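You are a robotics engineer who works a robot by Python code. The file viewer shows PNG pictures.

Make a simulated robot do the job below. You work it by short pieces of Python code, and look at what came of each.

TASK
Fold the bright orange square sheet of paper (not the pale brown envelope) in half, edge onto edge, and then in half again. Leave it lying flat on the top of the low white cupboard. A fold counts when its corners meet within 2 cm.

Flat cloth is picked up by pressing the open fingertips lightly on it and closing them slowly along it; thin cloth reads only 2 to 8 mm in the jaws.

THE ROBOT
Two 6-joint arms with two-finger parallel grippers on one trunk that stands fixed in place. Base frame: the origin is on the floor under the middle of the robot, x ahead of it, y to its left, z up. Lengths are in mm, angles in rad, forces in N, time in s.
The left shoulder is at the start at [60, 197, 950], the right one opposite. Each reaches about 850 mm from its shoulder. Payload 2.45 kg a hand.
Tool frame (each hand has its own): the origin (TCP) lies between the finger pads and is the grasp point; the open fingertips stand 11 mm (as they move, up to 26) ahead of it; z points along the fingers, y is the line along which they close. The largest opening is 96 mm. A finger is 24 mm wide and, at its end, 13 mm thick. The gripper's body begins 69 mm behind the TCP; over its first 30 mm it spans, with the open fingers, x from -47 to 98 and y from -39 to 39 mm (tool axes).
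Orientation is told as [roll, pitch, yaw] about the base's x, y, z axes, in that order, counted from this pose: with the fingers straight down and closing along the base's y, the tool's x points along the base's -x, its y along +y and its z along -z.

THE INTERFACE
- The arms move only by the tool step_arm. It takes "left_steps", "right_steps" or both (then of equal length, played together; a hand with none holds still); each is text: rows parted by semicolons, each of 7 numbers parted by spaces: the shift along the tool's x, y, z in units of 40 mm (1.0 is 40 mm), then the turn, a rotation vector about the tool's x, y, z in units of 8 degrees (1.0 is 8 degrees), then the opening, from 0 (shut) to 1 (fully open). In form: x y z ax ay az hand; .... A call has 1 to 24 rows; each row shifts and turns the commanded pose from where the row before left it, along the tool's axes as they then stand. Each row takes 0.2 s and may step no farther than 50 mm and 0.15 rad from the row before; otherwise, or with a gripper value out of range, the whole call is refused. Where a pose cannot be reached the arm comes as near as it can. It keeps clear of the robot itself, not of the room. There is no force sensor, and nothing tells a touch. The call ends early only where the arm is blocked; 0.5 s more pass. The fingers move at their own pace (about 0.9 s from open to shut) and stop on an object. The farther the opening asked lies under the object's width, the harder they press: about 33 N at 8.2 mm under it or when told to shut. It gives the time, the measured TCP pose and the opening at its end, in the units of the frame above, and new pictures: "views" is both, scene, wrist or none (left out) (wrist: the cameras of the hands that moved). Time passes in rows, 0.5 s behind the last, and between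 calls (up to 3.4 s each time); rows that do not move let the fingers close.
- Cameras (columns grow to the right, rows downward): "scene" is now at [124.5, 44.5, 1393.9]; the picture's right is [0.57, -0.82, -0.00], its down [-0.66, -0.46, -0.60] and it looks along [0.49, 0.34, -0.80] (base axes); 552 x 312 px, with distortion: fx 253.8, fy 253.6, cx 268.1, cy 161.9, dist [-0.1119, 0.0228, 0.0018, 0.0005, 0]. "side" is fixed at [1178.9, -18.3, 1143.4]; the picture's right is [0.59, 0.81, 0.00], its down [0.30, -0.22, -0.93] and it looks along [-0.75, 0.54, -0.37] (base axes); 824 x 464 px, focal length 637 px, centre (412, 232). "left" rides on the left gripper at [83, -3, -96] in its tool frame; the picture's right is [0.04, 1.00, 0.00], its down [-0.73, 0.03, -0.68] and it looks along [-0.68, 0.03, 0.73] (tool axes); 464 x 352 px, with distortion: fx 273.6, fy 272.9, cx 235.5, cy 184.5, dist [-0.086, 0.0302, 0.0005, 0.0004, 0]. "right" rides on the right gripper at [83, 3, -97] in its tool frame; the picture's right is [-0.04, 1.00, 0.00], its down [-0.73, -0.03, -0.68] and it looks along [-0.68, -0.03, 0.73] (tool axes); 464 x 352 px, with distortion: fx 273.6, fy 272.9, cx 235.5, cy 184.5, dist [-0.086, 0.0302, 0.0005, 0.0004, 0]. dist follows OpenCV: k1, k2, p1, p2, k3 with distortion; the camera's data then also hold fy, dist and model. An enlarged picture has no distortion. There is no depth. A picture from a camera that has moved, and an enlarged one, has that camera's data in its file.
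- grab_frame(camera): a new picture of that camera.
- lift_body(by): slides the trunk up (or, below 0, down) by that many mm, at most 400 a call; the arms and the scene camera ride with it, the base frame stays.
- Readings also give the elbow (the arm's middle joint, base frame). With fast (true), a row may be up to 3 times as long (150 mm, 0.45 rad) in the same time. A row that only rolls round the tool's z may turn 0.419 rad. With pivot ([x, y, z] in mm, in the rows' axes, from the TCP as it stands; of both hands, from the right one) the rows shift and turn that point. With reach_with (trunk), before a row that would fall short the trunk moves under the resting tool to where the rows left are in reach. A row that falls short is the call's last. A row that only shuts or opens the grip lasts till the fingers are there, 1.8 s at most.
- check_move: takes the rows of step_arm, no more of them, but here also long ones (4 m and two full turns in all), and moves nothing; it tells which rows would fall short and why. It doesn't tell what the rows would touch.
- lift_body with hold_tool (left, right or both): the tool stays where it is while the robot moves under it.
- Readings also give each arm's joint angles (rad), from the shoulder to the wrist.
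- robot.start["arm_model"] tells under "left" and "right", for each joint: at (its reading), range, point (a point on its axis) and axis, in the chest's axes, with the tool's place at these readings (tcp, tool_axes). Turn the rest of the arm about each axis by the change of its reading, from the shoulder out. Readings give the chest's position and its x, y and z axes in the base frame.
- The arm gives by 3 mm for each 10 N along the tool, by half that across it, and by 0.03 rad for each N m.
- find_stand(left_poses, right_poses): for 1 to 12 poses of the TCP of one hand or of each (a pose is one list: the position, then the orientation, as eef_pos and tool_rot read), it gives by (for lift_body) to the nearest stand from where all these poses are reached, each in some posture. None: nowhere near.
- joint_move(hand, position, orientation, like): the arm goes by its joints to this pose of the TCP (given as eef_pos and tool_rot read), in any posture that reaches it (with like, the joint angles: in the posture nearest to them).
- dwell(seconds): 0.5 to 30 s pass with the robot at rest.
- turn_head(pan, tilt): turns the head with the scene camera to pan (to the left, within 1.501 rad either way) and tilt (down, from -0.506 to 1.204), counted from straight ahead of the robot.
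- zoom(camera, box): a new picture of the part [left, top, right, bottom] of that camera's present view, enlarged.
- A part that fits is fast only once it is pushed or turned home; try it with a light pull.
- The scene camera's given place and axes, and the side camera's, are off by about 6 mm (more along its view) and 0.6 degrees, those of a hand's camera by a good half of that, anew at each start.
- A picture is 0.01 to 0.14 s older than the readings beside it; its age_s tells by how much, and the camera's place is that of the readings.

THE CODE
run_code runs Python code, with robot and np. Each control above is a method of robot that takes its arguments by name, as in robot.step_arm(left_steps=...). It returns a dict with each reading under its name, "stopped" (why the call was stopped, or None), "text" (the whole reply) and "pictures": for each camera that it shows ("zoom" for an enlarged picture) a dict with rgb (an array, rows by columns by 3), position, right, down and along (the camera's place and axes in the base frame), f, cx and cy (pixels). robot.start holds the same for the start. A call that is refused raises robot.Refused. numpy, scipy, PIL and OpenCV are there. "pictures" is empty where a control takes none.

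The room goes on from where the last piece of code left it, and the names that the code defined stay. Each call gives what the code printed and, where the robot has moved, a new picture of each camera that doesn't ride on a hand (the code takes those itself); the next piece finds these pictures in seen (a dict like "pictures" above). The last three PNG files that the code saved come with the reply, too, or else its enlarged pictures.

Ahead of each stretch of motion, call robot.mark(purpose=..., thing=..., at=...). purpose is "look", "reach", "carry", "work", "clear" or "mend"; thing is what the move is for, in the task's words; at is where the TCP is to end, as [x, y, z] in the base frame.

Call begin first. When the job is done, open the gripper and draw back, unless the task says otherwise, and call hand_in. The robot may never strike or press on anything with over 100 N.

Request:
begin()

```text
The code runs in /workdir/runs/start0.
time: 0.0
left_eef_pos: [332.1, 359.4, 943.8]
left_tool_rot: [0.002, 0.0, 0.001]
left_gripper_width: 95.9
left_joint angles: [0.281, -0.087, 0.0, 2.058, -0.377, 1.1, -0.12]
left_elbow: [64.7, 316.9, 1265.3]
right_eef_pos: [490.0, 87.0, 946.4]
right_tool_rot: [0.002, 0.0, 0.0]
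right_gripper_width: 96.2
right_joint angles: [-0.674, 0.848, 0.0, 1.148, -0.276, 1.377, 0.759]
right_elbow: [274.8, -101.6, 1190.9]
trunk travel left (down, up): [-425.0, 165.0]
chest position: [-1.1, -0.7, 949.5]
chest axes: [[1.0, 0.0004, -0.0005], [-0.0004, 1.0, 0.0], [0.0005, 0.0, 1.0]]
head pan, tilt: [0.607, 0.925]
at 0 s; pictures: scene, side
```

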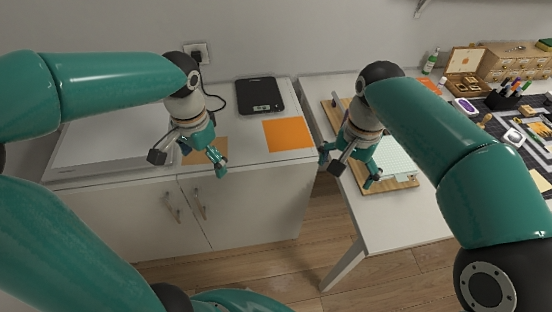

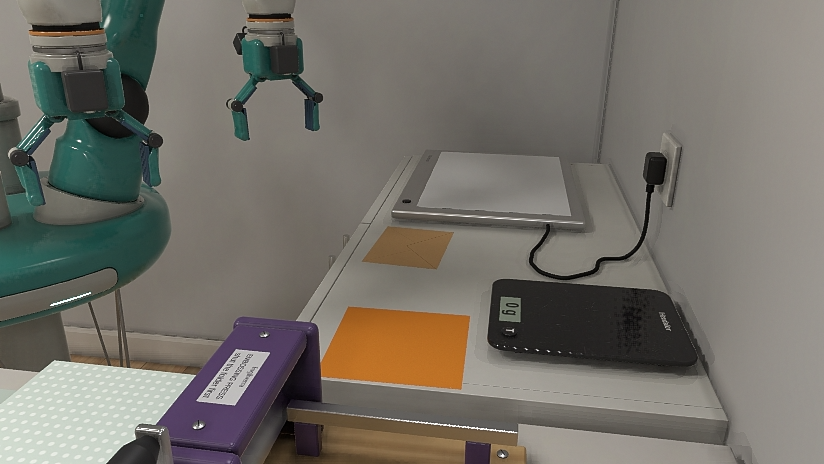

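```python
import pickle, json
from PIL import Image
print(robot.start.keys())
print(robot.start['text'] if 'text' in robot.start else '')
print(robot.start['arm_model'])
for k,v in robot.start['pictures'].items():
    print(k,{a:(b if a!='rgb' else b.shape) for a,b in v.items()})
z1=robot.zoom(camera='scene',box=[230,90,350,180])
z2=robot.zoom(camera='side',box=[280,270,520,430])
for z in (z1,z2):
    print(z['text'])
    print({a:(b if a!='rgb' else b.shape) for a,b in z['pictures']['zoom'].items()})
```

```text
dict_keys(['stopped', 'text', 'time', 'left_eef_pos', 'left_tool_rot', 'left_gripper_width', 'left_joint angles', 'left_elbow', 'right_eef_pos', 'right_tool_rot', 'right_gripper_width', 'right_joint angles', 'right_elbow', 'trunk travel left (down, up)', 'chest position', 'chest axes', 'head pan, tilt', 'pictures', 'arm_model'])
time: 0.0
left_eef_pos: [332.1, 359.4, 943.8]
left_tool_rot: [0.002, 0.0, 0.001]
left_gripper_width: 95.9
left_joint angles: [0.281, -0.087, 0.0, 2.058, -0.377, 1.1, -0.12]
left_elbow: [64.7, 316.9, 1265.3]
right_eef_pos: [490.0, 87.0, 946.4]
right_tool_rot: [0.002, 0.0, 0.0]
right_gripper_width: 96.2
right_joint angles: [-0.674, 0.848, 0.0, 1.148, -0.276, 1.377, 0.759]
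right_elbow: [274.8, -101.6, 1190.9]
trunk travel left (down, up): [-425.0, 165.0]
chest position: [-1.1, -0.7, 949.5]
chest axes: [[1.0, 0.0004, -0.0005], [-0.0004, 1.0, 0.0], [0.0005, 0.0, 1.0]]
head pan, tilt: [0.607, 0.925]
{'left': {'at': [0.28135, -0.08762, 0.0, 2.05827, -0.37751, 1.09903, -0.12025], 'range': [[-2.25147, 2.25147], [-1.46608, 2.05949], [0.0, 0.0], [0.03491, 2.56563], [-2.86234, 2.86234], [-2.00713, 2.00713], [-3.00197, 3.00197]], 'point': [[59.6, 142.9, -147.0], [59.5, 197.2, 1.5], [51.1, 229.2, 96.3], [65.2, 314.2, 317.2], [159.3, 338.7, 305.2], [330.9, 359.4, 217.4], [331.0, 359.4, 147.4]], 'axis': [[-0.0005, 0.3429, 0.9394], [-0.2775, 0.9025, -0.3295], [0.0, 0.0, 0.0], [-0.2775, 0.9025, -0.3295], [-0.8851, -0.1067, 0.453], [-0.1202, 0.9928, -0.0009], [-0.0018, 0.0007, 1.0]], 'slides': [False, False, False, False, False, False, False], 'tcp': [331.3, 359.2, -4.2], 'tool_axes': [[-1.0, -0.0002, -0.0018], [-0.0002, 1.0, -0.0007], [0.0018, -0.0007, -1.0]]}, 'right': {'at': [-0.67422, 0.84753, 0.0, 1.1493, -0.27646, 1.37637, 0.75939], 'range': [[-2.25147, 2.25147], [-1.46608, 2.05949], [0.0, 0.0], [0.03491, 2.56563], [-2.86234, 2.86234], [-2.00713, 2.00713], [-3.00197, 3.00197]], 'point': [[59.6, -143.0, -147.0], [59.5, -197.2, 1.5], [118.3, -175.9, 80.1], [273.8, -103.1, 243.5], [350.2, -43.9, 259.4], [488.2, 87.1, 222.0], [488.2, 87.1, 152.0]], 'axis': [[0.0005, 0.3429, -0.9394], [-0.6245, 0.7338, 0.2676], [0.0, 0.0, 0.0], [-0.6245, 0.7338, 0.2676], [0.7115, 0.6758, -0.1929], [-0.6887, 0.725, -0.0003], [0.0005, 0.0001, -1.0]], 'slides': [False, False, False, False, False, False, False], 'tcp': [488.3, 87.1, 0.4], 'tool_axes': [[-1.0, -0.0004, -0.0005], [-0.0004, 1.0, 0.0001], [0.0005, 0.0001, -1.0]]}}
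scene {'position': array([ 124.5,   44.5, 1393.9]), 'right': array([ 5.709e-01, -8.210e-01, -2.000e-04]), 'down': array([-0.6558, -0.4558, -0.6018]), 'along': array([ 0.494 ,  0.3437, -0.7986]), 'f': 253.8, 'cx': 268.1, 'cy': 161.9, 'fy': 253.6, 'dist': array([-0.1119,  0.0228,  0.0018,  0.0005,  0.    ]), 'model': 'radial', 'age_s': 0.05, 'rgb': (312, 552, 3)}
right {'position': array([ 405.6,   92.2, 1042.6]), 'right': array([ 3.870e-02,  9.992e-01, -7.000e-04]), 'down': array([ 0.7332, -0.0278,  0.6794]), 'along': array([ 0.6789, -0.0268, -0.7338]), 'f': 273.6, 'cx': 235.5, 'cy': 184.5, 'fy': 272.9, 'dist': array([-0.086 ,  0.0302,  0.0005,  0.0004,  0.    ]), 'model': 'radial', 'age_s': 0.027, 'rgb': (352, 464, 3)}
left {'position': array([ 250. ,  356.9, 1039.3]), 'right': array([-4.170e-02,  9.992e-01,  7.000e-04]), 'down': array([0.7327, 0.0301, 0.6799]), 'along': array([ 0.6792,  0.0289, -0.7333]), 'f': 273.6, 'cx': 235.5, 'cy': 184.5, 'fy': 272.9, 'dist': array([-0.086 ,  0.0302,  0.0005,  0.0004,  0.    ]), 'model': 'radial', 'age_s': 0.033, 'rgb': (352, 464, 3)}
side {'position': array([1178.9,  -18.3, 1143.4]), 'right': array([0.5854, 0.8107, 0.    ]), 'down': array([ 0.3033, -0.219 , -0.9274]), 'along': array([-0.7518,  0.5429, -0.3741]), 'f': 637.4, 'cx': 412.0, 'cy': 232.0, 'age_s': 0.054, 'rgb': (464, 824, 3)}
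3.42 times; it has an f, cx and cy of its own
{'position': array([ 124.5,   44.5, 1393.9]), 'right': array([ 5.709e-01, -8.210e-01, -2.000e-04]), 'down': array([-0.6558, -0.4558, -0.6018]), 'along': array([ 0.494 ,  0.3437, -0.7986]), 'f': 869.1, 'cx': 198.8, 'cy': 251.9, 'age_s': 0.05, 'rgb': (315, 552, 3)}
2.90 times; it has an f, cx and cy of its own
{'position': array([1178.9,  -18.3, 1143.4]), 'right': array([0.5854, 0.8107, 0.    ]), 'down': array([ 0.3033, -0.219 , -0.9274]), 'along': array([-0.7518,  0.5429, -0.3741]), 'f': 1848.5, 'cx': 446.8, 'cy': -110.2, 'age_s': 0.054, 'rgb': (464, 824, 3)}
at 0 s; pictures: 002_zoom.png, 003_zoom.png
```

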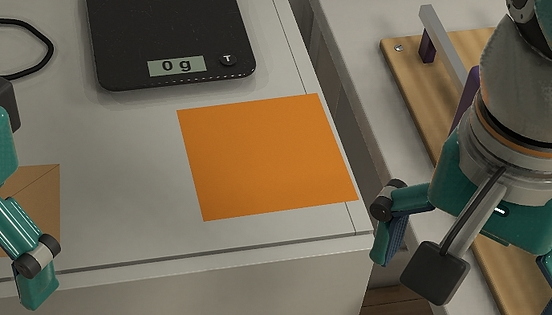

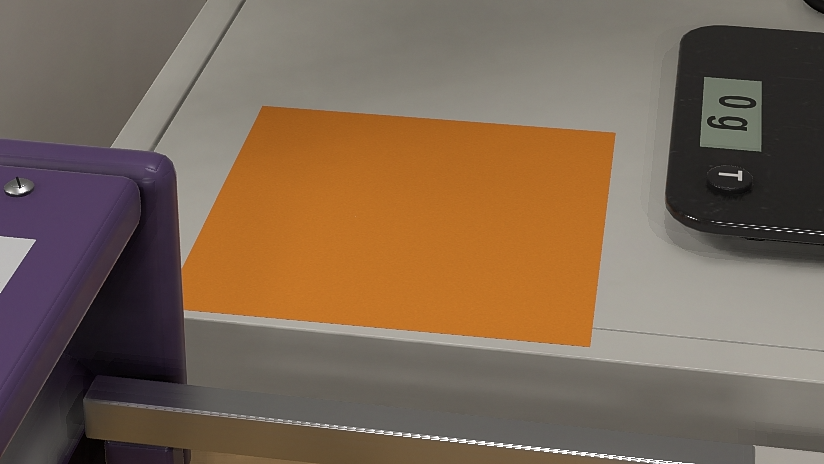

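```python
import cv2
from scipy.spatial.transform import Rotation as Rot
np.set_printoptions(precision=2,suppress=True)
def ray(p,uv):
    u,v=uv
    if 'dist' in p and p['dist'] is not None:
        K=np.array([[p['f'],0,p['cx']],[0,p.get('fy',p['f']),p['cy']],[0,0,1]])
        n=cv2.undistortPointsIter(np.array([[[u,v]]],float),K,np.array(p['dist']),None,None,(3,50,1e-9))[0,0]
    else:
        n=[(u-p['cx'])/p['f'],(v-p['cy'])/p['f']]
    d=np.array(p['right'])*n[0]+np.array(p['down'])*n[1]+np.array(p['along'])
    return np.array(p['position'],float),d/np.linalg.norm(d)
def tri(*obs):
    A=np.zeros((3,3));b=np.zeros(3);rs=[]
    for p,uv in obs:
        o,d=ray(p,uv);M=np.eye(3)-np.outer(d,d);A+=M;b+=M@o;rs.append((o,M))
    X=np.linalg.solve(A,b)
    return X,[round(float(np.linalg.norm(M@(X-o))),1) for o,M in rs]
def onz(p,uv,z):
    o,d=ray(p,uv);return o+d*(z-o[2])/d[2]
def proj(p,X):
    X=np.atleast_2d(np.array(X,float))-p['position']
    c=np.stack([X@p['right'],X@p['down'],X@p['along']],1)
    K=np.array([[p['f'],0,p['cx']],[0,p.get('fy',p['f']),p['cy']],[0,0,1]])
    d=np.array(p['dist']) if 'dist' in p else np.zeros(5)
    return cv2.projectPoints(c,np.zeros(3),np.zeros(3),K,d)[0][:,0]
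def save(p,name,s=1):
    im=Image.fromarray(p['rgb'] if isinstance(p,dict) else p)
    if s!=1: im=im.resize((int(im.width*s),int(im.height*s)),Image.BICUBIC)
    im.save(name)
A=z1['pictures']['zoom'];B=z2['pictures']['zoom']
print(tri((A,(177,110.5)),(B,(615.5,132.5))))
print(tri((A,(318,93.5)),(B,(590,346.5))))
print(tri((A,(203.5,221)),(B,(262.5,106))))
save(robot.start['pictures']['left'],'l.png',2);save(robot.start['pictures']['right'],'r.png',2);save(robot.start['pictures']['scene'],'s.png',2.5)
```

```text
(array([660.44, 445.03, 753.19]), [0.3, 0.3])
(array([769.67, 338.19, 752.13]), [1.0, 1.0])
(array([552.49, 335.87, 753.72]), [1.3, 1.3])
at 0 s; pictures: l.png, r.png, s.png
```

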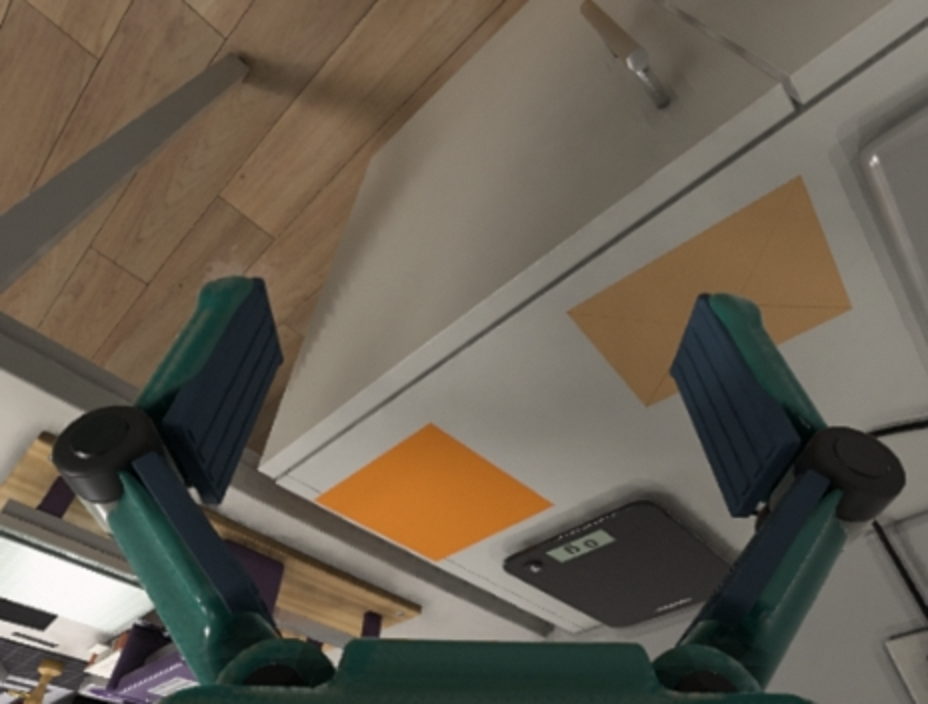

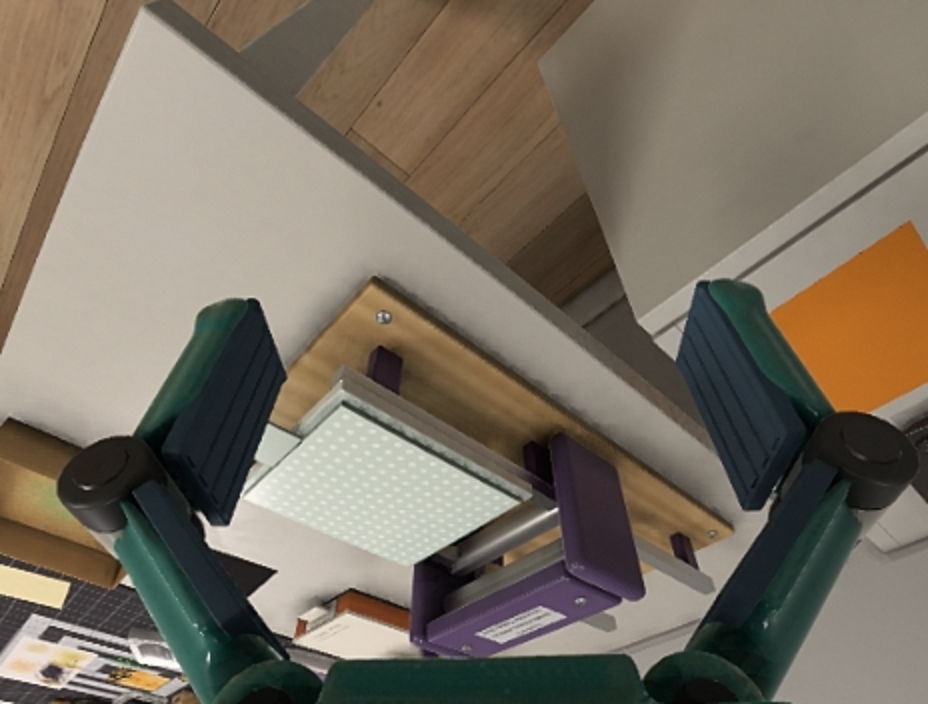

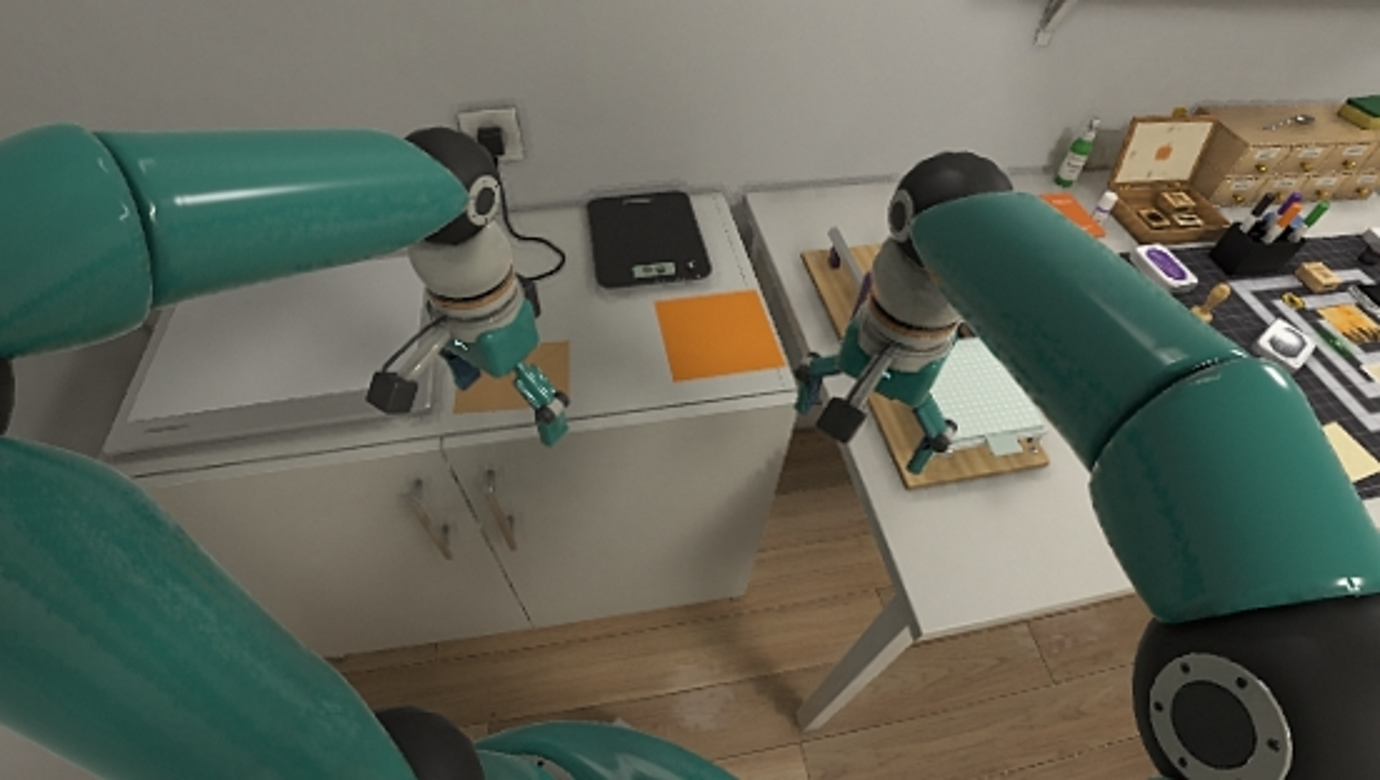

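```python
Z={}
Z['l1']=robot.zoom(camera='left',box=[115,190,295,310])['pictures']['zoom']
Z['s1']=robot.zoom(camera='scene',box=[250,105,342,165])['pictures']['zoom']
Z['r1']=robot.zoom(camera='right',box=[300,90,464,230])['pictures']['zoom']
for k in Z: save(Z[k],k+'.png',2)
```

```text
at 0 s; pictures: l1.png, s1.png, r1.png
```

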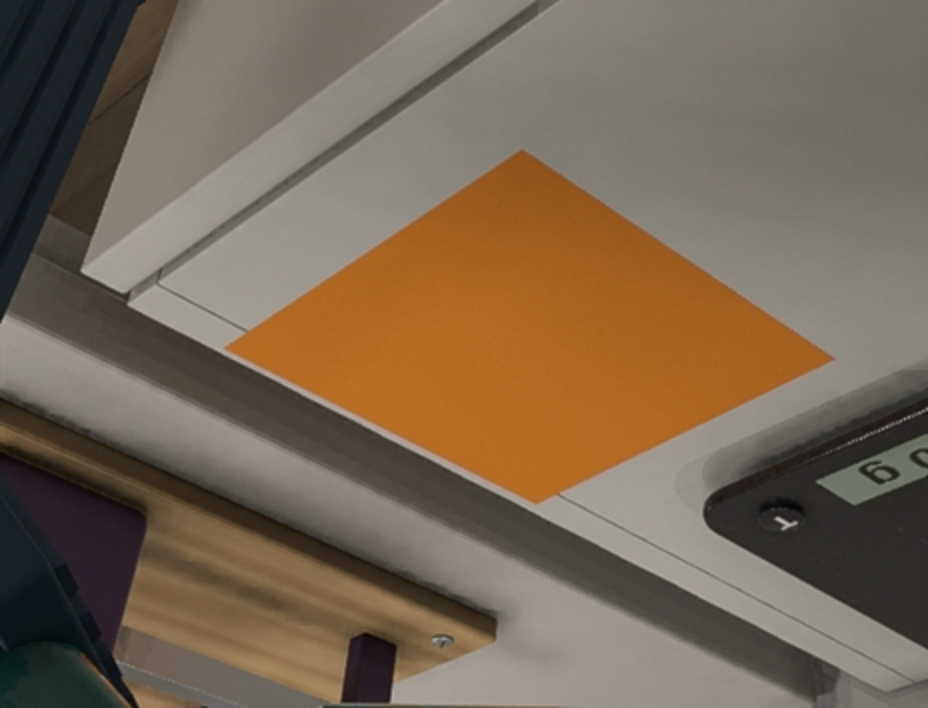

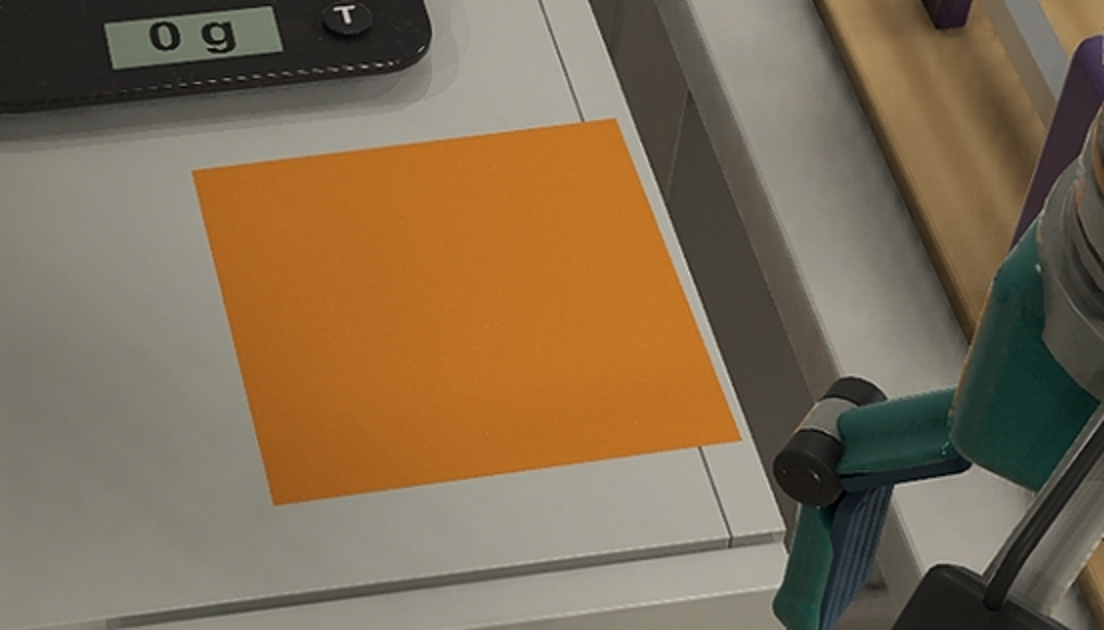

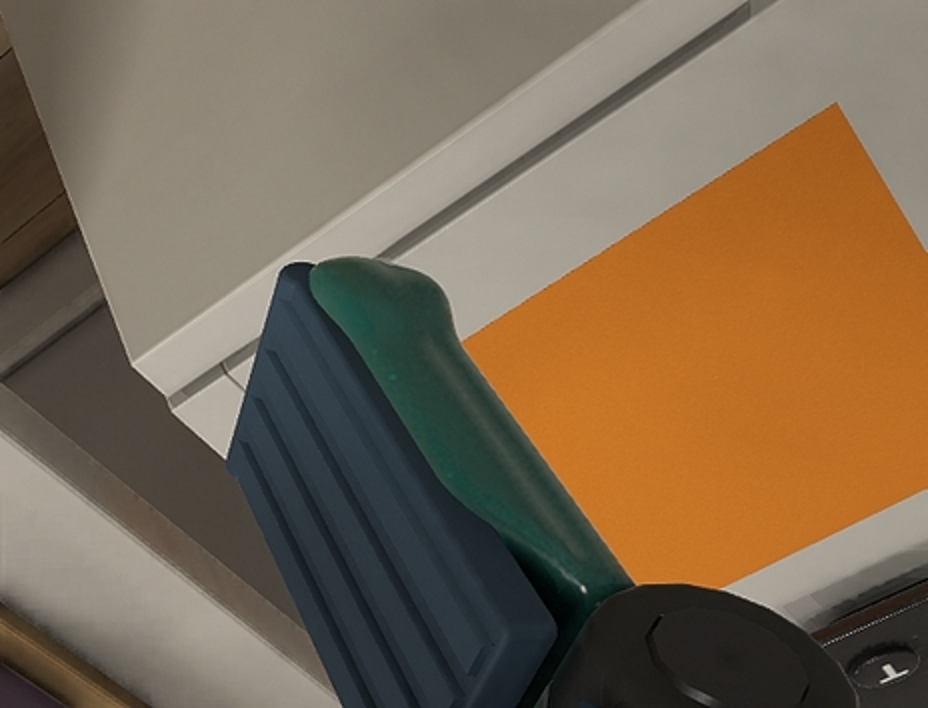

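```python
h=lambda u,v:((u+.5)/2-.5,(v+.5)/2-.5)
L,S,R=Z['l1'],Z['s1'],Z['r1']
obs={'BL':[(S,h(192,170)),(B,(615.5,132.5)),(L,h(835,358))],
'BR':[(S,h(616,118)),(B,(590,346.5)),(L,h(537,504))],
'FL':[(S,h(273,505)),(B,(262.5,106)),(L,h(522,149)),(R,h(836,102))],
'FR':[(S,h(741,440)),(L,h(224,348))],
'cupFR':[(S,h(783,531)),(L,h(129,303)),(R,h(172,410))],
'doorFR':[(L,h(82,271)),(R,h(133,363))]}
for k,o in obs.items():
    print(k,tri(*o))
    for p,uv in o: print('     ',onz(p,uv,752))
sc=robot.start['pictures']['scene'];sd=robot.start['pictures']['side'];lf=robot.start['pictures']['left'];rt=robot.start['pictures']['right']
g=lambda u,v,s:((u+.5)/s-.5,(v+.5)/s-.5)
print('scale',onz(sc,g(598,287,2.5),770),onz(sc,g(711,277,2.5),770))
print('env',[onz(sd,uv,752) for uv in [(388,226),(453,232),(437,269),(363,262)]])
print('cup back right',tri((sc,g(724,193,2.5)),(sd,(728,420))))
print('table front-left',tri((sc,g(919,640,2.5)),(rt,g(145,8,2))))
print('board',tri((sc,g(908,487,2.5)),(rt,g(376,279,2))))
```

```text
BL (array([662.92, 445.79, 758.32]), [4.7, 4.7, 8.4])
      [662.06 447.36 752.  ]
      [659.08 445.93 752.  ]
      [686.37 453.74 752.  ]
BR (array([772.5 , 339.38, 757.89]), [6.2, 3.8, 9.1])
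      [769.9  338.62 752.  ]
      [769.15 339.6  752.  ]
      [801.45 342.88 752.  ]
FL (array([555.96, 337.09, 759.58]), [6.0, 6.1, 7.0, 4.1])
      [553.94 338.15 752.  ]
      [550.57 335.7  752.  ]
      [574.53 338.51 752.  ]
      [561.73 349.34 752.  ]
FR (array([660.05, 231.39, 763.81]), [7.1, 7.1])
      [662.12 229.7  752.  ]
      [689.01 227.86 752.  ]
cupFR (array([638.19, 203.38, 762.92]), [8.9, 5.7, 3.4])
      [636.55 200.94 752.  ]
      [662.13 198.62 752.  ]
      [651.74 209.36 752.  ]
doorFR (array([627.52, 192.41, 762.45]), [1.4, 1.4])
      [643.93 186.22 752.  ]
      [634.17 195.27 752.  ]
scale [626.37 522.01 770.  ] [737.36 399.53 770.  ]
env [array([346.87, 532.79, 752.  ]), array([431.73, 604.26, 752.  ]), array([528.39, 495.71, 752.  ]), array([445.73, 422.31, 752.  ])]
cup back right (array([954.34, 510.78, 751.91]), [1.8, 1.8])
table front-left (array([435.95, -64.21, 733.51]), [7.9, 7.9])
board (array([598.92,  22.6 , 736.34]), [4.8, 4.8])
at 0 s; pictures: none, as the robot has not moved
```

```python
Z['g1']=robot.zoom(camera='side',box=[0,40,200,220])['pictures']['zoom']
Z['g2']=robot.zoom(camera='side',box=[200,0,350,150])['pictures']['zoom']
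Z['g3']=robot.zoom(camera='scene',box=[135,90,245,190])['pictures']['zoom']
for k in ('g1','g2','g3'): save(Z[k],k+'.png',1.6)
from scipy.optimize import least_squares
AM=robot.start['arm_model']
def fk(side,q,zc=949.5,allp=False):
    m=AM[side];T=np.eye(4);pts=[]
    for i in range(7):
        a=np.array(m['axis'][i]);p=np.array(m['point'][i])
        pts.append((T@np.r_[p,1])[:3]+[0,0,zc])
        if np.linalg.norm(a)<.5: continue
        Rm=Rot.from_rotvec(a/np.linalg.norm(a)*(q[i]-m['at'][i])).as_matrix()
        M=np.eye(4);M[:3,:3]=Rm;M[:3,3]=p-Rm@p;T=T@M
    P=(T@np.r_[m['tcp'],1])[:3]+[0,0,zc];Rm=T[:3,:3]@np.array(m['tool_axes']).T
    return (P,Rm,pts) if allp else (P,Rm)
idx=[0,1,3,4,5,6]
def ik(side,P,Rm,q0,zc=949.5):
    rg=np.array(AM[side]['range'])[idx]
    def f(x):
        q=np.zeros(7);q[idx]=x;p,r=fk(side,q,zc)
        return np.r_[p-P,200*Rot.from_matrix(r@Rm.T).as_rotvec()]
    s=least_squares(f,np.clip(np.array(q0)[idx],rg[:,0]+1e-4,rg[:,1]-1e-4),bounds=(rg[:,0],rg[:,1]))
    q=np.zeros(7);q[idx]=s.x
    return q,np.linalg.norm(s.fun)
R0=np.diag([-1.,1,-1])
def rpy2R(r): return Rot.from_euler('xyz',r).as_matrix()@R0
def R2rpy(Rm): return Rot.from_matrix(Rm@R0.T).as_euler('xyz')
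for e in np.arange(0.05,1.2,0.15):
    q=np.array(AM['left']['at']);q[3]=e;P,Rm,pts=fk('left',q,allp=True);print(round(e,2),np.linalg.norm(pts[5]-pts[1]))
```

```text
0.05 621.6405884506213
0.2 624.0659403085245
0.35 623.004525367937
0.5 618.4624241367198
0.65 610.4656657050881
0.8 599.0601126561443
0.95 584.3112626955689
1.1 566.303976155174
at 0 s; pictures: g1.png, g2.png, g3.png
```

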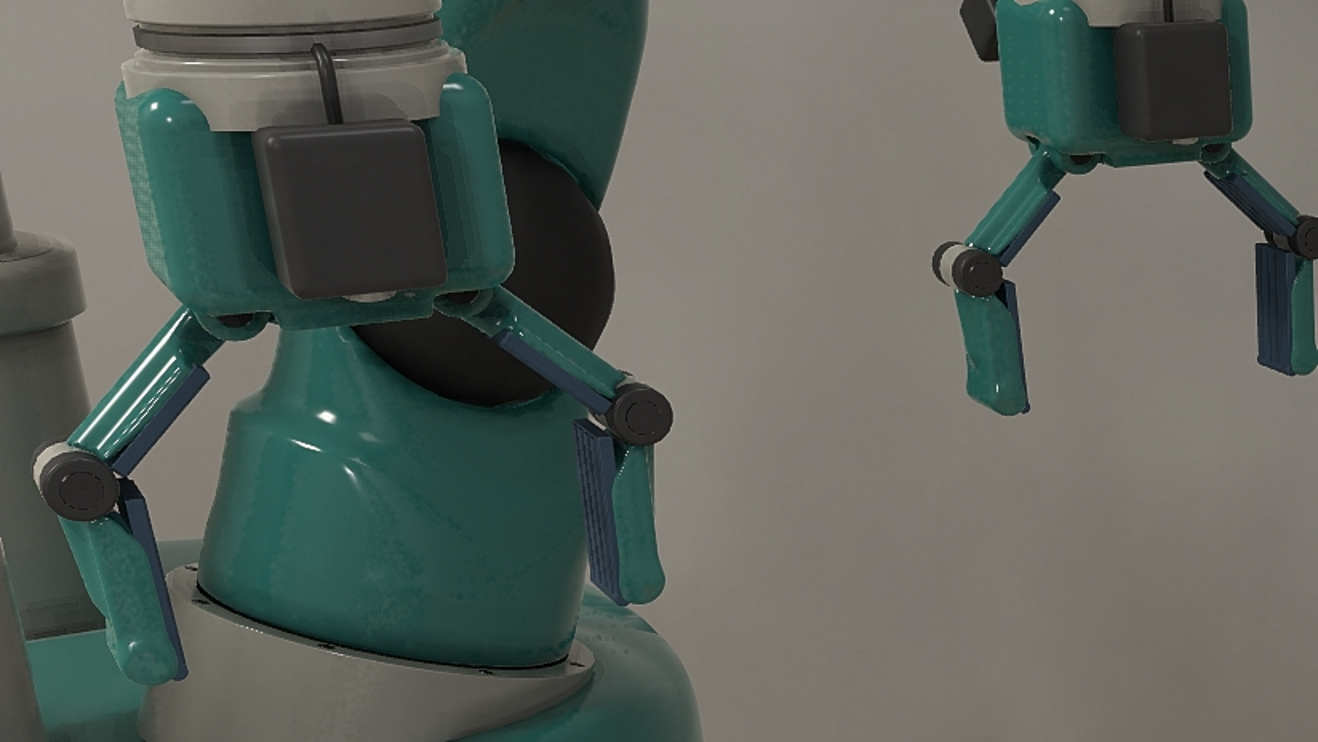

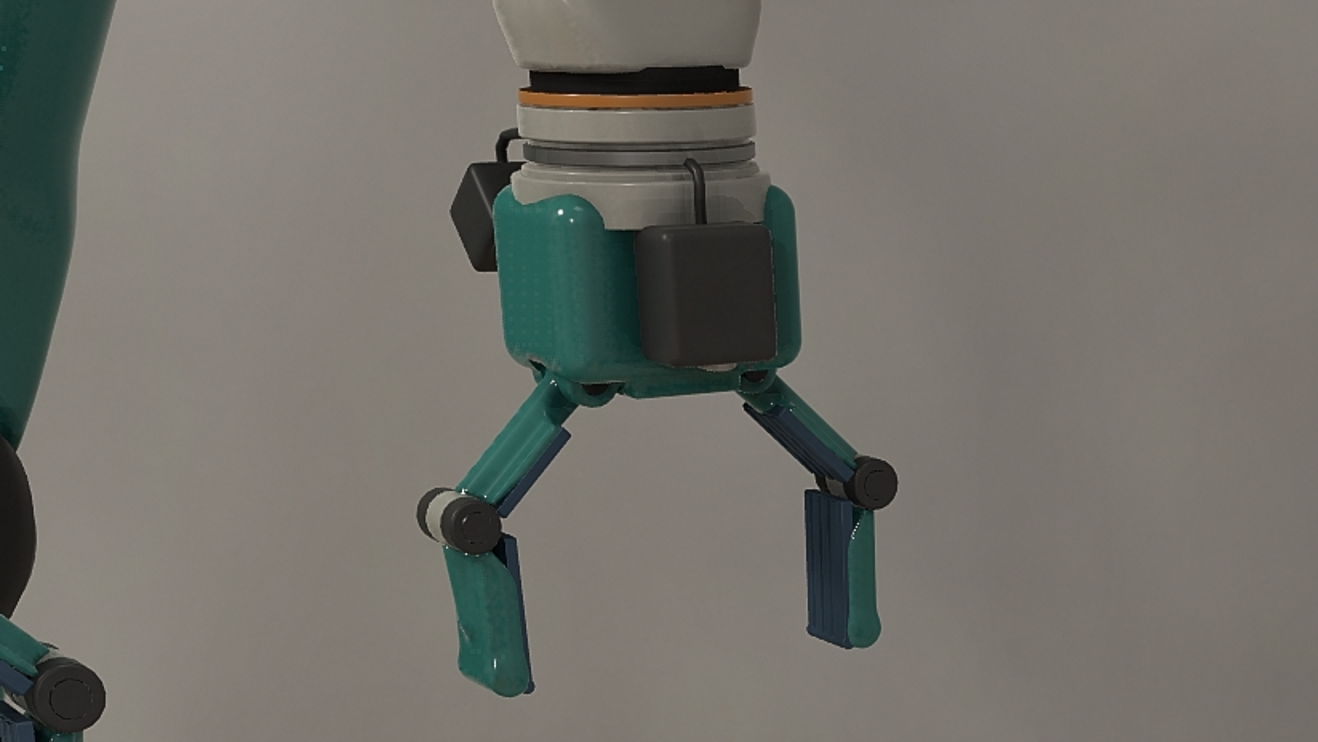

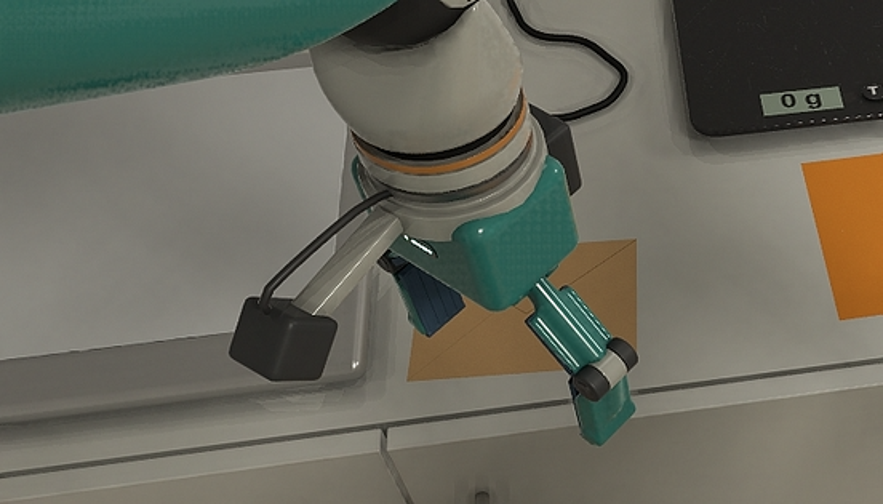

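```python
U=np.array([1,-1,0])/2**.5;V=np.array([1,1,0])/2**.5;W=np.array([0,0,1.])
C=np.stack([U,V,W],1)
def w(u,v,z): return C@np.array([u,v,z],float)
def uvz(p): return np.asarray(p)@C
def RL(beta,yaw=0):  # left: camera at the back, lean back by beta
    b=np.radians(beta);z=-W*np.cos(b)-V*np.sin(b);x=V*np.cos(b)-W*np.sin(b)
    return Rot.from_euler('z',yaw,degrees=True).as_matrix()@np.stack([x,np.cross(z,x),z],1)
def RR(pitch,yaw=0): # right: pointing to the back, camera beneath
    b=np.radians(pitch);z=V*np.cos(b)-W*np.sin(b);x=-W*np.cos(b)-V*np.sin(b)
    return Rot.from_euler('z',yaw,degrees=True).as_matrix()@np.stack([x,np.cross(z,x),z],1)
for zc in (949.5,1000,1050):
  print('zc',zc)
  for (u,v,z,b) in [(229,762,765,-20),(229,762,765,-25),(130,672,765,0),(130,668,765,15),(130,668,765,20),(115,668,765,20),(115,668,765,25)]:
    best=min([ik('left',w(u,v,z),RL(b),[0.3,1,0,.8,0,1.3,s],zc) for s in (-2.5,2.5)],key=lambda t:t[1])
    print(' L',u,v,b,best[0],round(best[1],1),uvz(fk('left',best[0],zc,True)[2][3]).round())
  for (u,v,z,p) in [(130,530,735,10),(130,600,830,10),(130,640,770,15),(130,640,770,30),(130,610,770,45)]:
    q,e=ik('right',w(u,v,z),RR(p),[-.7,.8,0,1.4,0,-.6,0],zc)
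    print(' R',u,v,p,q,round(e,1),uvz(fk('right',q,zc,True)[2][3]).round())
for nm,p,uv in [('door front',sc,g(447,447,2.5)),('door front R',S,h(790,585)),('top front R',S,h(783,531)),('top front L',S,h(0,618))]:
    print(nm,uvz(onz(p,uv,752)))
```

```text
zc 949.5
 L 229 762 -20 [ 0.19  1.11  0.    0.77 -0.64  0.97 -2.29] 0.0 [  55.  468. 1041.]
 L 229 762 -25 [ 0.17  1.05  0.    0.93 -0.79  0.84 -2.14] 0.0 [  49.  465. 1059.]
 L 130 672 0 [ 0.31  0.81  0.    1.27 -0.4   0.99 -2.46] 0.0 [ -22.  465. 1116.]
 L 130 668 15 [ 0.35  0.98  0.    0.89 -0.22  1.39 -2.62] 0.0 [  -5.  486. 1062.]
 L 130 668 20 [ 0.37  1.08  0.    0.7  -0.18  1.56 -2.66] 0.0 [   3.  493. 1032.]
 L 115 668 20 [ 0.39  1.04  0.    0.77 -0.18  1.52 -2.68] 0.0 [  -8.  493. 1042.]
 L 115 668 25 [ 0.4   1.17  0.    0.51 -0.15  1.73 -2.71] 0.0 [   4.  499. 1000.]
 R 130 530 10 [-0.77  1.44  0.    1.77  0.06 -1.23 -0.26] 0.0 [ 199.  227. 1039.]
 R 130 600 10 [-0.82  1.29  0.    1.58  0.13 -0.88 -0.31] 0.0 [ 194.  209. 1089.]
 R 130 640 15 [-0.79  1.48  0.    1.28  0.16 -0.69 -0.35] 0.0 [ 188.  230. 1029.]
 R 130 640 30 [-0.82  1.41  0.    1.2   0.56 -0.33 -0.71] 0.0 [ 185.  224. 1052.]
 R 130 610 45 [-0.84  1.34  0.    1.19  1.88 -0.23 -2.  ] 0.0 [ 185.  215. 1077.]
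zc 1000
 L 229 762 -20 [ 0.21  1.19  0.    0.77 -0.67  0.89 -2.26] 0.0 [  58.  473. 1064.]
 L 229 762 -25 [ 0.2   1.14  0.    0.92 -0.84  0.77 -2.09] 0.0 [  54.  471. 1081.]
 L 130 672 0 [ 0.34  0.89  0.    1.28 -0.43  0.89 -2.44] 0.0 [ -15.  477. 1140.]
 L 130 668 15 [ 0.38  1.07  0.    0.9  -0.23  1.3  -2.63] 0.0 [  -2.  493. 1085.]
 L 130 668 20 [ 0.39  1.16  0.    0.7  -0.18  1.48 -2.67] 0.0 [   6.  498. 1054.]
 L 115 668 20 [ 0.42  1.12  0.    0.77 -0.19  1.44 -2.69] 0.0 [  -5.  499. 1064.]
 L 115 668 25 [ 0.43  1.26  0.    0.49 -0.15  1.66 -2.72] 0.0 [   6.  501. 1020.]
 R 130 530 10 [-0.73  1.58  0.    1.67  0.03 -1.26 -0.26] 0.0 [ 199.  236. 1042.]
 R 130 600 10 [-0.79  1.41  0.    1.52  0.1  -0.95 -0.29] 0.0 [ 194.  224. 1100.]
 R 130 640 15 [-0.77  1.6   0.    1.19  0.12 -0.73 -0.32] 0.0 [ 186.  237. 1037.]
 R 130 640 30 [-0.79  1.53  0.    1.14  0.44 -0.37 -0.61] 0.0 [ 184.  233. 1064.]
 R 130 610 45 [-0.81  1.44  0.    1.16  1.56 -0.21 -1.69] 0.0 [ 184.  226. 1094.]
zc 1050
 L 229 762 -20 [ 0.24  1.29  0.    0.71 -0.69  0.84 -2.25] 0.0 [  64.  476. 1078.]
 L 229 762 -25 [ 0.23  1.24  0.    0.87 -0.88  0.72 -2.05] 0.0 [  60.  476. 1096.]
 L 130 672 0 [ 0.37  0.99  0.    1.25 -0.45  0.82 -2.43] 0.0 [  -9.  488. 1158.]
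 L 130 668 15 [ 0.41  1.16  0.    0.86 -0.23  1.24 -2.64] 0.0 [   3.  499. 1102.]
 L 130 668 20 [ 0.42  1.27  0.    0.63 -0.19  1.43 -2.69] 0.0 [  10.  500. 1067.]
 L 115 668 20 [ 0.44  1.23  0.    0.71 -0.19  1.39 -2.7 ] 0.0 [  -1.  503. 1079.]
 L 115 668 25 [ 0.45  1.42  0.    0.3  -0.16  1.69 -2.75] 0.0 [  15.  497. 1015.]
 R 130 530 10 [-0.69  1.72  0.    1.53 -0.01 -1.27 -0.27] 0.0 [ 199.  239. 1043.]
 R 130 600 10 [-0.76  1.54  0.    1.43  0.06 -0.99 -0.28] 0.0 [ 192.  234. 1107.]
 R 130 640 15 [-0.74  1.74  0.    1.06  0.08 -0.73 -0.31] 0.0 [ 183.  239. 1039.]
 R 130 640 30 [-0.77  1.65  0.    1.04  0.36 -0.39 -0.55] 0.0 [ 181.  239. 1071.]
 R 130 610 45 [-0.79  1.55  0.    1.09  1.3  -0.2  -1.44] 0.0 [ 183.  235. 1106.]
door front [-139.25  581.73  752.  ]
door front R [303.87 571.33 752.  ]
top front R [308.03 592.19 752.  ]
top front L [ 62.47 601.87 752.  ]
at 0 s; pictures: none, as the robot has not moved
```

```python
from scipy.spatial.transform import Slerp
st=robot.start
cmd={s:[np.array(st[s+'_eef_pos'],float),rpy2R(st[s+'_tool_rot']),1.0] for s in ('left','right')}
last=st
def ease(n,a=0.2):
    t=(np.arange(n)+.5)/n; v=np.minimum(1,np.minimum(t,1-t)/a); return np.cumsum(v)/v.sum()
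def line(s,P,Rm,g,n,a=0.2,start=None,bow=None):
    P0,Ra,g0=start or cmd[s]
    Rm=Ra if Rm is None else Rm; g=g0 if g is None else g
    sl=Slerp([0,1],Rot.from_matrix([Ra,Rm]))
    return [[P0+(P-P0)*t+(0 if bow is None else np.array(bow)*4*t*(1-t)),sl(min(t,1)).as_matrix(),g0+(g-g0)*t] for t in ease(n,a)]
def rows(s,path):
    P0,Ra,_=cmd[s];out=[]
    for P,Rm,g in path:
        d=Ra.T@(P-P0)/40;r=Rot.from_matrix(Ra.T@Rm).as_rotvec()/np.radians(8)
        assert np.linalg.norm(d)*40<=50 and np.linalg.norm(r)*np.radians(8)<=0.15,(s,d*40,r*np.radians(8))
        out.append(' '.join('%.5f'%x for x in (*d,*r,min(1,max(0,g)))));P0,Ra=P,Rm
    return '; '.join(out)
def report(r):
    for s in ('left','right'):
        P=np.array(r[s+'_eef_pos']);Rm=rpy2R(r[s+'_tool_rot'])
        print(s,'uvz',uvz(P),'meas-cmd',uvz(P-cmd[s][0]),'rot err',uvz(np.degrees(Rot.from_matrix(Rm@cmd[s][1].T).as_rotvec())),'w',r[s+'_gripper_width'],'q',r[s+'_joint angles'])
    print('t',r['time'],'stopped',r['stopped'],'chest',r['chest position'])
def go(left=None,right=None,views='none',quiet=False):
    global last
    kw={}
    if left and right:
        n=max(len(left),len(right));left=left+[left[-1]]*(n-len(left));right=right+[right[-1]]*(n-len(right))
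    if left: kw['left_steps']=rows('left',left)
    if right: kw['right_steps']=rows('right',right)
    r=robot.step_arm(views=views,**kw);last=r
    if left: cmd['left']=list(left[-1])
    if right: cmd['right']=list(right[-1])
    if not quiet or r['stopped']: report(r)
    if r['stopped']: print(r['text'])
    return r
def chk(left=None,right=None):
    kw={}
    if left: kw['left_steps']=rows('left',left)
    if right: kw['right_steps']=rows('right',right)
    print(robot.check_move(**kw)['text'])
pl=line('left',w(229.5,760,806),RL(-20,0.5),1.0,21,bow=[0,0,25])
pr=line('right',w(135,490,728),RR(8),0.85,21,bow=w(0,-10,0))
chk(pl,pr)
for s,pp in (('left',pl),('right',pr)):
    q=AM[s]['at']
    for P,Rm,_ in pp[::2]:
        q,e=ik(s,P,Rm,q);print(s,uvz(P).round(),q,round(e,1))
```

```text
right hand would fall short: row 8, 9, 10, 11, 12, 13, 14, 15, 16, 17, 18, 19, 20 (row 8: the arm would meet the robot's body; short by 5.0 mm and 0.035 rad; no clear posture reaches the last pose from here; it does with the tool turned by [0.052, 0.052, 0.524] rad about the base axes; with reach_with the robot looks for a place from which the rows are in reach)
left [-18. 491. 944.] [ 0.28 -0.07  0.    2.05 -0.39  1.1  -0.13] 0.0
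left [ -3. 506. 941.] [ 0.25 -0.01  0.    2.   -0.42  1.1  -0.21] 0.0
left [ 24. 536. 934.] [ 0.2   0.11  0.    1.89 -0.47  1.11 -0.39] 0.0
left [ 53. 568. 924.] [ 0.17  0.24  0.    1.77 -0.53  1.12 -0.61] 0.0
left [ 83. 600. 911.] [ 0.14  0.36  0.    1.65 -0.58  1.11 -0.84] 0.0
left [112. 633. 896.] [ 0.13  0.48  0.    1.52 -0.63  1.09 -1.09] 0.0
left [142. 665. 877.] [ 0.13  0.61  0.    1.38 -0.67  1.07 -1.35] 0.0
left [172. 697. 856.] [ 0.13  0.74  0.    1.22 -0.68  1.04 -1.64] 0.0
left [201. 729. 832.] [ 0.14  0.88  0.    1.02 -0.67  1.02 -1.96] 0.0
left [222. 752. 813.] [ 0.16  1.01  0.    0.83 -0.64  1.03 -2.22] 0.0
left [229. 760. 806.] [ 0.16  1.06  0.    0.75 -0.62  1.05 -2.31] 0.0
right [284. 408. 945.] [-0.67  0.85  0.    1.17 -0.28  1.35  0.76] 0.0
right [275. 411. 932.] [-0.69  0.8   0.    1.31 -0.32  1.19  0.78] 0.0
right [259. 416. 909.] [-0.72  0.74  0.    1.54 -0.42  0.89  0.85] 0.0
right [241. 424. 883.] [-0.76  0.72  0.    1.75 -0.66  0.59  1.04] 0.0
right [223. 432. 857.] [-0.78  0.74  0.    1.91 -1.26  0.38  1.59] 0.0
right [206. 441. 831.] [-0.8   0.82  0.    2.03 -2.17  0.43  2.44] 0.0
right [188. 452. 805.] [-0.81  0.94  0.    2.1  -2.63  0.68  2.83] 0.0
right [170. 464. 779.] [-0.8   1.1   0.    2.1  -2.84  0.97  2.93] 0.0
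right [152. 477. 753.] [-0.83  1.28  0.    2.02 -2.86  1.21  2.92] 13.4
right [139. 487. 734.] [-0.86  1.41  0.    1.93 -2.86  1.35  2.89] 24.5
right [135. 490. 728.] [-0.87  1.45  0.    1.89 -2.86  1.39  2.89] 28.3
at 0 s; pictures: scene, side
```

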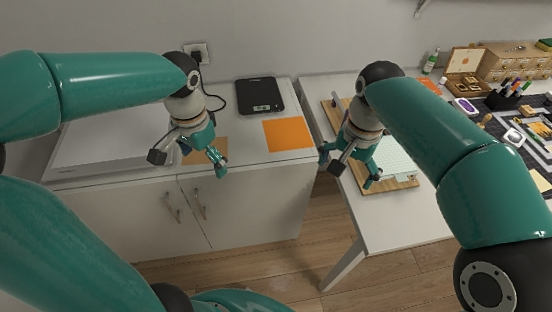

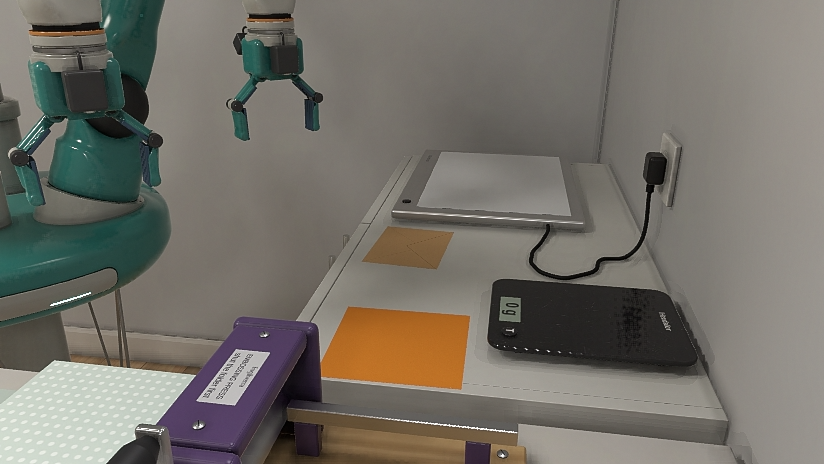

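```python
def pose(P,Rm): return [float(x) for x in (*P,*R2rpy(Rm))]
for (u,v,z,p,yw) in [(135,490,728,8,0),(135,520,728,8,0),(135,550,730,8,0),(135,520,728,20,0),(135,550,730,20,0),(160,520,728,12,0),(135,520,728,12,15),(135,560,790,12,0),(135,600,830,12,0)]:
    try:
        r=robot.find_stand(right_poses=[pose(w(u,v,z),RR(p,yw))]);print(u,v,z,p,yw,r['text'])
    except Exception as e: print(u,v,e)
```

```text
135 490 728 8 0 by: None
135 520 728 8 0 by: None
135 550 730 8 0 by: None
135 520 728 20 0 by: None
135 550 730 20 0 by: None
160 520 728 12 0 by: None
135 520 728 12 15 by: -400.0
135 560 790 12 0 by: None
135 600 830 12 0 by: None
at 0 s; pictures: scene, side
```

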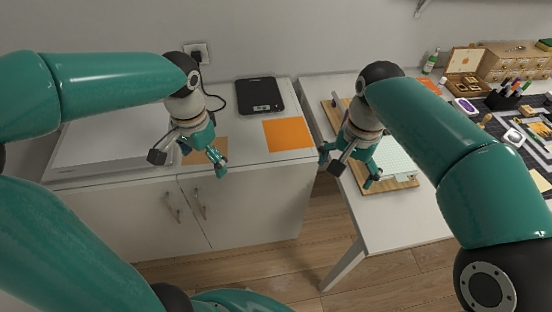

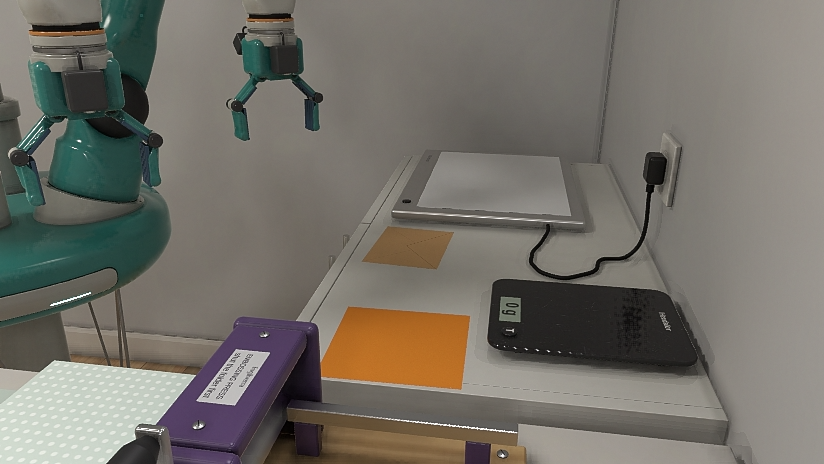

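```python
def chk_to(s,P,Rm):
    P0,Ra,_=cmd[s]
    d=Ra.T@(P-P0)/40;r=Rot.from_matrix(Ra.T@Rm).as_rotvec()/np.radians(8)
    return robot.check_move(**{s+'_steps':' '.join('%.4f'%x for x in (*d,*r,1))})['text']
for q in [[-.67,.85,0,1.15,-.28,1.38,.76],[-.72,.85,0,1.15,-.28,1.38,.76],[-.76,.85,0,1.15,-.28,1.38,.76],[-.8,.85,0,1.15,-.28,1.38,.76],[-.9,.85,0,1.15,-.28,1.38,.76],[-1.0,.85,0,1.15,-.28,1.38,.76],
          [-.67,1.2,0,1.15,-.28,1.,.76],[-.67,1.5,0,1.15,-.28,.7,.76],[-.6,1.5,0,1.15,-.28,.7,.76],[-.5,1.5,0,1.15,-.28,.7,.76],[-.4,1.5,0,1.15,-.28,.7,.76],[-.8,1.5,0,.6,-.28,1.2,.76]]:
    P,Rm=fk('right',np.array(q));print(q[:4],uvz(P).round(),chk_to('right',P,Rm)[:230])
```

```text
[-0.67, 0.85, 0, 1.15] [286. 406. 948.] every row is in reach
[-0.72, 0.85, 0, 1.15] [262. 410. 955.] right hand would fall short: row 1 (row 1: the arm would meet the robot's body; short by 12.0 mm and 0.017 rad; no clear posture reaches the last pose from here; it does with the tool turned by [0.175, 0.192, 0.0] rad about the ba
[-0.76, 0.85, 0, 1.15] [243. 412. 961.] right hand would fall short: row 1 (row 1: the arm would meet the robot's body; short by 32.0 mm and 0.07 rad; no clear posture reaches the last pose from here; it does with the tool turned by [0.175, 0.192, 0.0] rad about the bas
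[-0.8, 0.85, 0, 1.15] [224. 414. 966.] right hand would fall short: row 1 (row 1: the arm would meet the robot's body; short by 53.0 mm and 0.105 rad; no clear posture reaches the last pose from here; it does with the tool turned by [0.262, 0.035, 0.017] rad about the 
[-0.9, 0.85, 0, 1.15] [175. 415. 979.] right hand would fall short: row 1 (row 1: the arm would meet the robot's body; short by 102.0 mm and 0.209 rad; no clear posture reaches the last pose from here; it does with the tool turned by [0.506, 0.105, 0.035] rad about the
[-1.0, 0.85, 0, 1.15] [126. 412. 991.] right hand would fall short: row 1 (row 1: the arm would meet the robot's body; short by 151.0 mm and 0.297 rad; no clear posture reaches the last pose from here; it does with the tool turned by [0.489, 0.157, 0.052] rad about the
[-0.67, 1.2, 0, 1.15] [231. 466. 766.] right hand would fall short: row 1 (row 1: the arm would meet the robot's body; short by 155.0 mm and 0.07 rad; no clear posture reaches the last pose from here; it does with the tool turned by [0.262, 0.017, 0.0] rad about the ba
[-0.67, 1.5, 0, 1.15] [173. 457. 606.] right hand would fall short: row 1 (row 1: the arm would meet the robot's body; short by 299.0 mm and 0.157 rad; no clear posture reaches the last pose from here; it does with the tool turned by [0.524, 0.087, -0.017] rad about th
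[-0.6, 1.5, 0, 1.15] [204. 451. 597.] right hand would fall short: row 1 (row 1: the arm would meet the robot's body; short by 268.0 mm and 0.105 rad; no clear posture reaches the last pose from here; it does with the tool turned by [0.524, 0.052, -0.017] rad about th
[-0.5, 1.5, 0, 1.15] [246. 438. 583.] right hand would fall short: row 1 (row 1: the arm would meet the robot's body; short by 158.0 mm and 0.052 rad; no clear posture reaches the last pose from here; it does with the tool turned by [0.192, 0.175, 0.0] rad about the b
[-0.4, 1.5, 0, 1.15] [286. 421. 568.] every row is in reach
[-0.8, 1.5, 0, 0.6] [165. 539. 761.] right hand would fall short: row 1 (row 1: the arm would meet the robot's body; short by 239.0 mm and 0.175 rad; no clear posture reaches the last pose from here; with reach_with the robot looks for a place from which the rows are
at 0 s; pictures: scene, side
```

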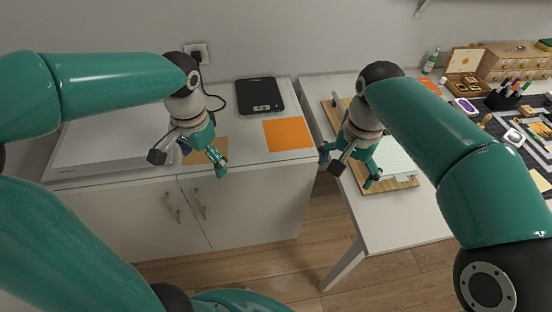

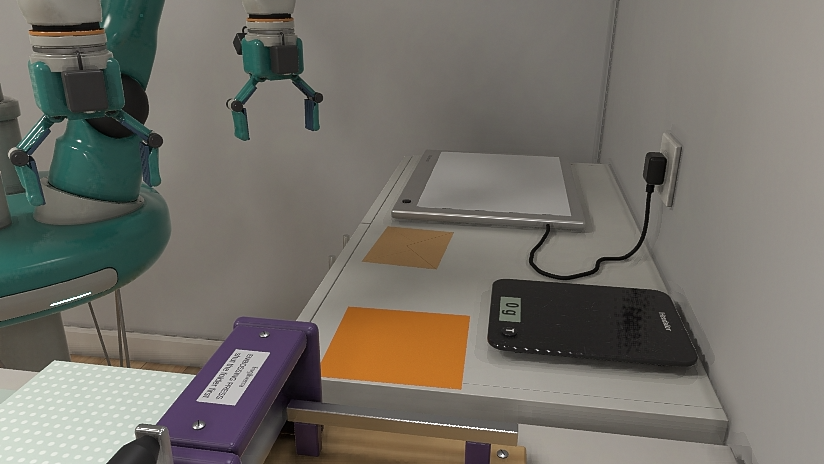

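```python
lim={}
for j2 in (0.3,0.5,0.7,0.9,1.1,1.3,1.5,1.7):
    lo,hi=-1.4,-0.1
    for _ in range(6):
        m=(lo+hi)/2
        q=np.array([m,j2,0,1.15 if j2>0.6 else 1.6,-.28,1.0,.76]);P,Rm=fk('right',q)
        ok=chk_to('right',P,Rm).startswith('every')
        if ok: hi=m
        else: lo=m
    lim[j2]=hi
print(lim)
j1min=lambda j2:np.interp(j2,list(lim),list(lim.values()))
for zc in (800,875,949.5,1025):
  for zw in (800,900):
    out=[]
    for v in (300,350,400,450,490):
        for u in range(150,460,10):
            def f(x):
                return fk('right',np.array([x[0],x[1],0,x[2],0,0,0]),zc,True)[2][5]-w(u,v,zw)
            s=least_squares(f,[-.6,1.1,1.2])
            if np.linalg.norm(s.fun)<1 and s.x[0]>j1min(s.x[1]): out.append((v,u));break
    print(zc,zw,out)
```

```text
{0.3: -1.1765625, 0.5: -0.953125, 0.7: -0.7703125, 0.9: -0.66875, 1.1: -0.5875, 1.3: -0.50625, 1.5: -0.4453125, 1.7: -0.3640625}
800 800 [(300, 220), (350, 240), (400, 270), (450, 310), (490, 370)]
800 900 [(300, 200), (350, 230), (400, 260), (450, 310)]
875 800 [(300, 230), (350, 250), (400, 280), (450, 320)]
875 900 [(300, 220), (350, 240), (400, 270), (450, 310), (490, 380)]
949.5 800 [(300, 240), (350, 260), (400, 280), (450, 330)]
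949.5 900 [(300, 230), (350, 250), (400, 280), (450, 320)]
1025 800 [(300, 240), (350, 260), (400, 300), (450, 330)]
1025 900 [(300, 240), (350, 260), (400, 280), (450, 320)]
at 0 s; pictures: scene, side
```

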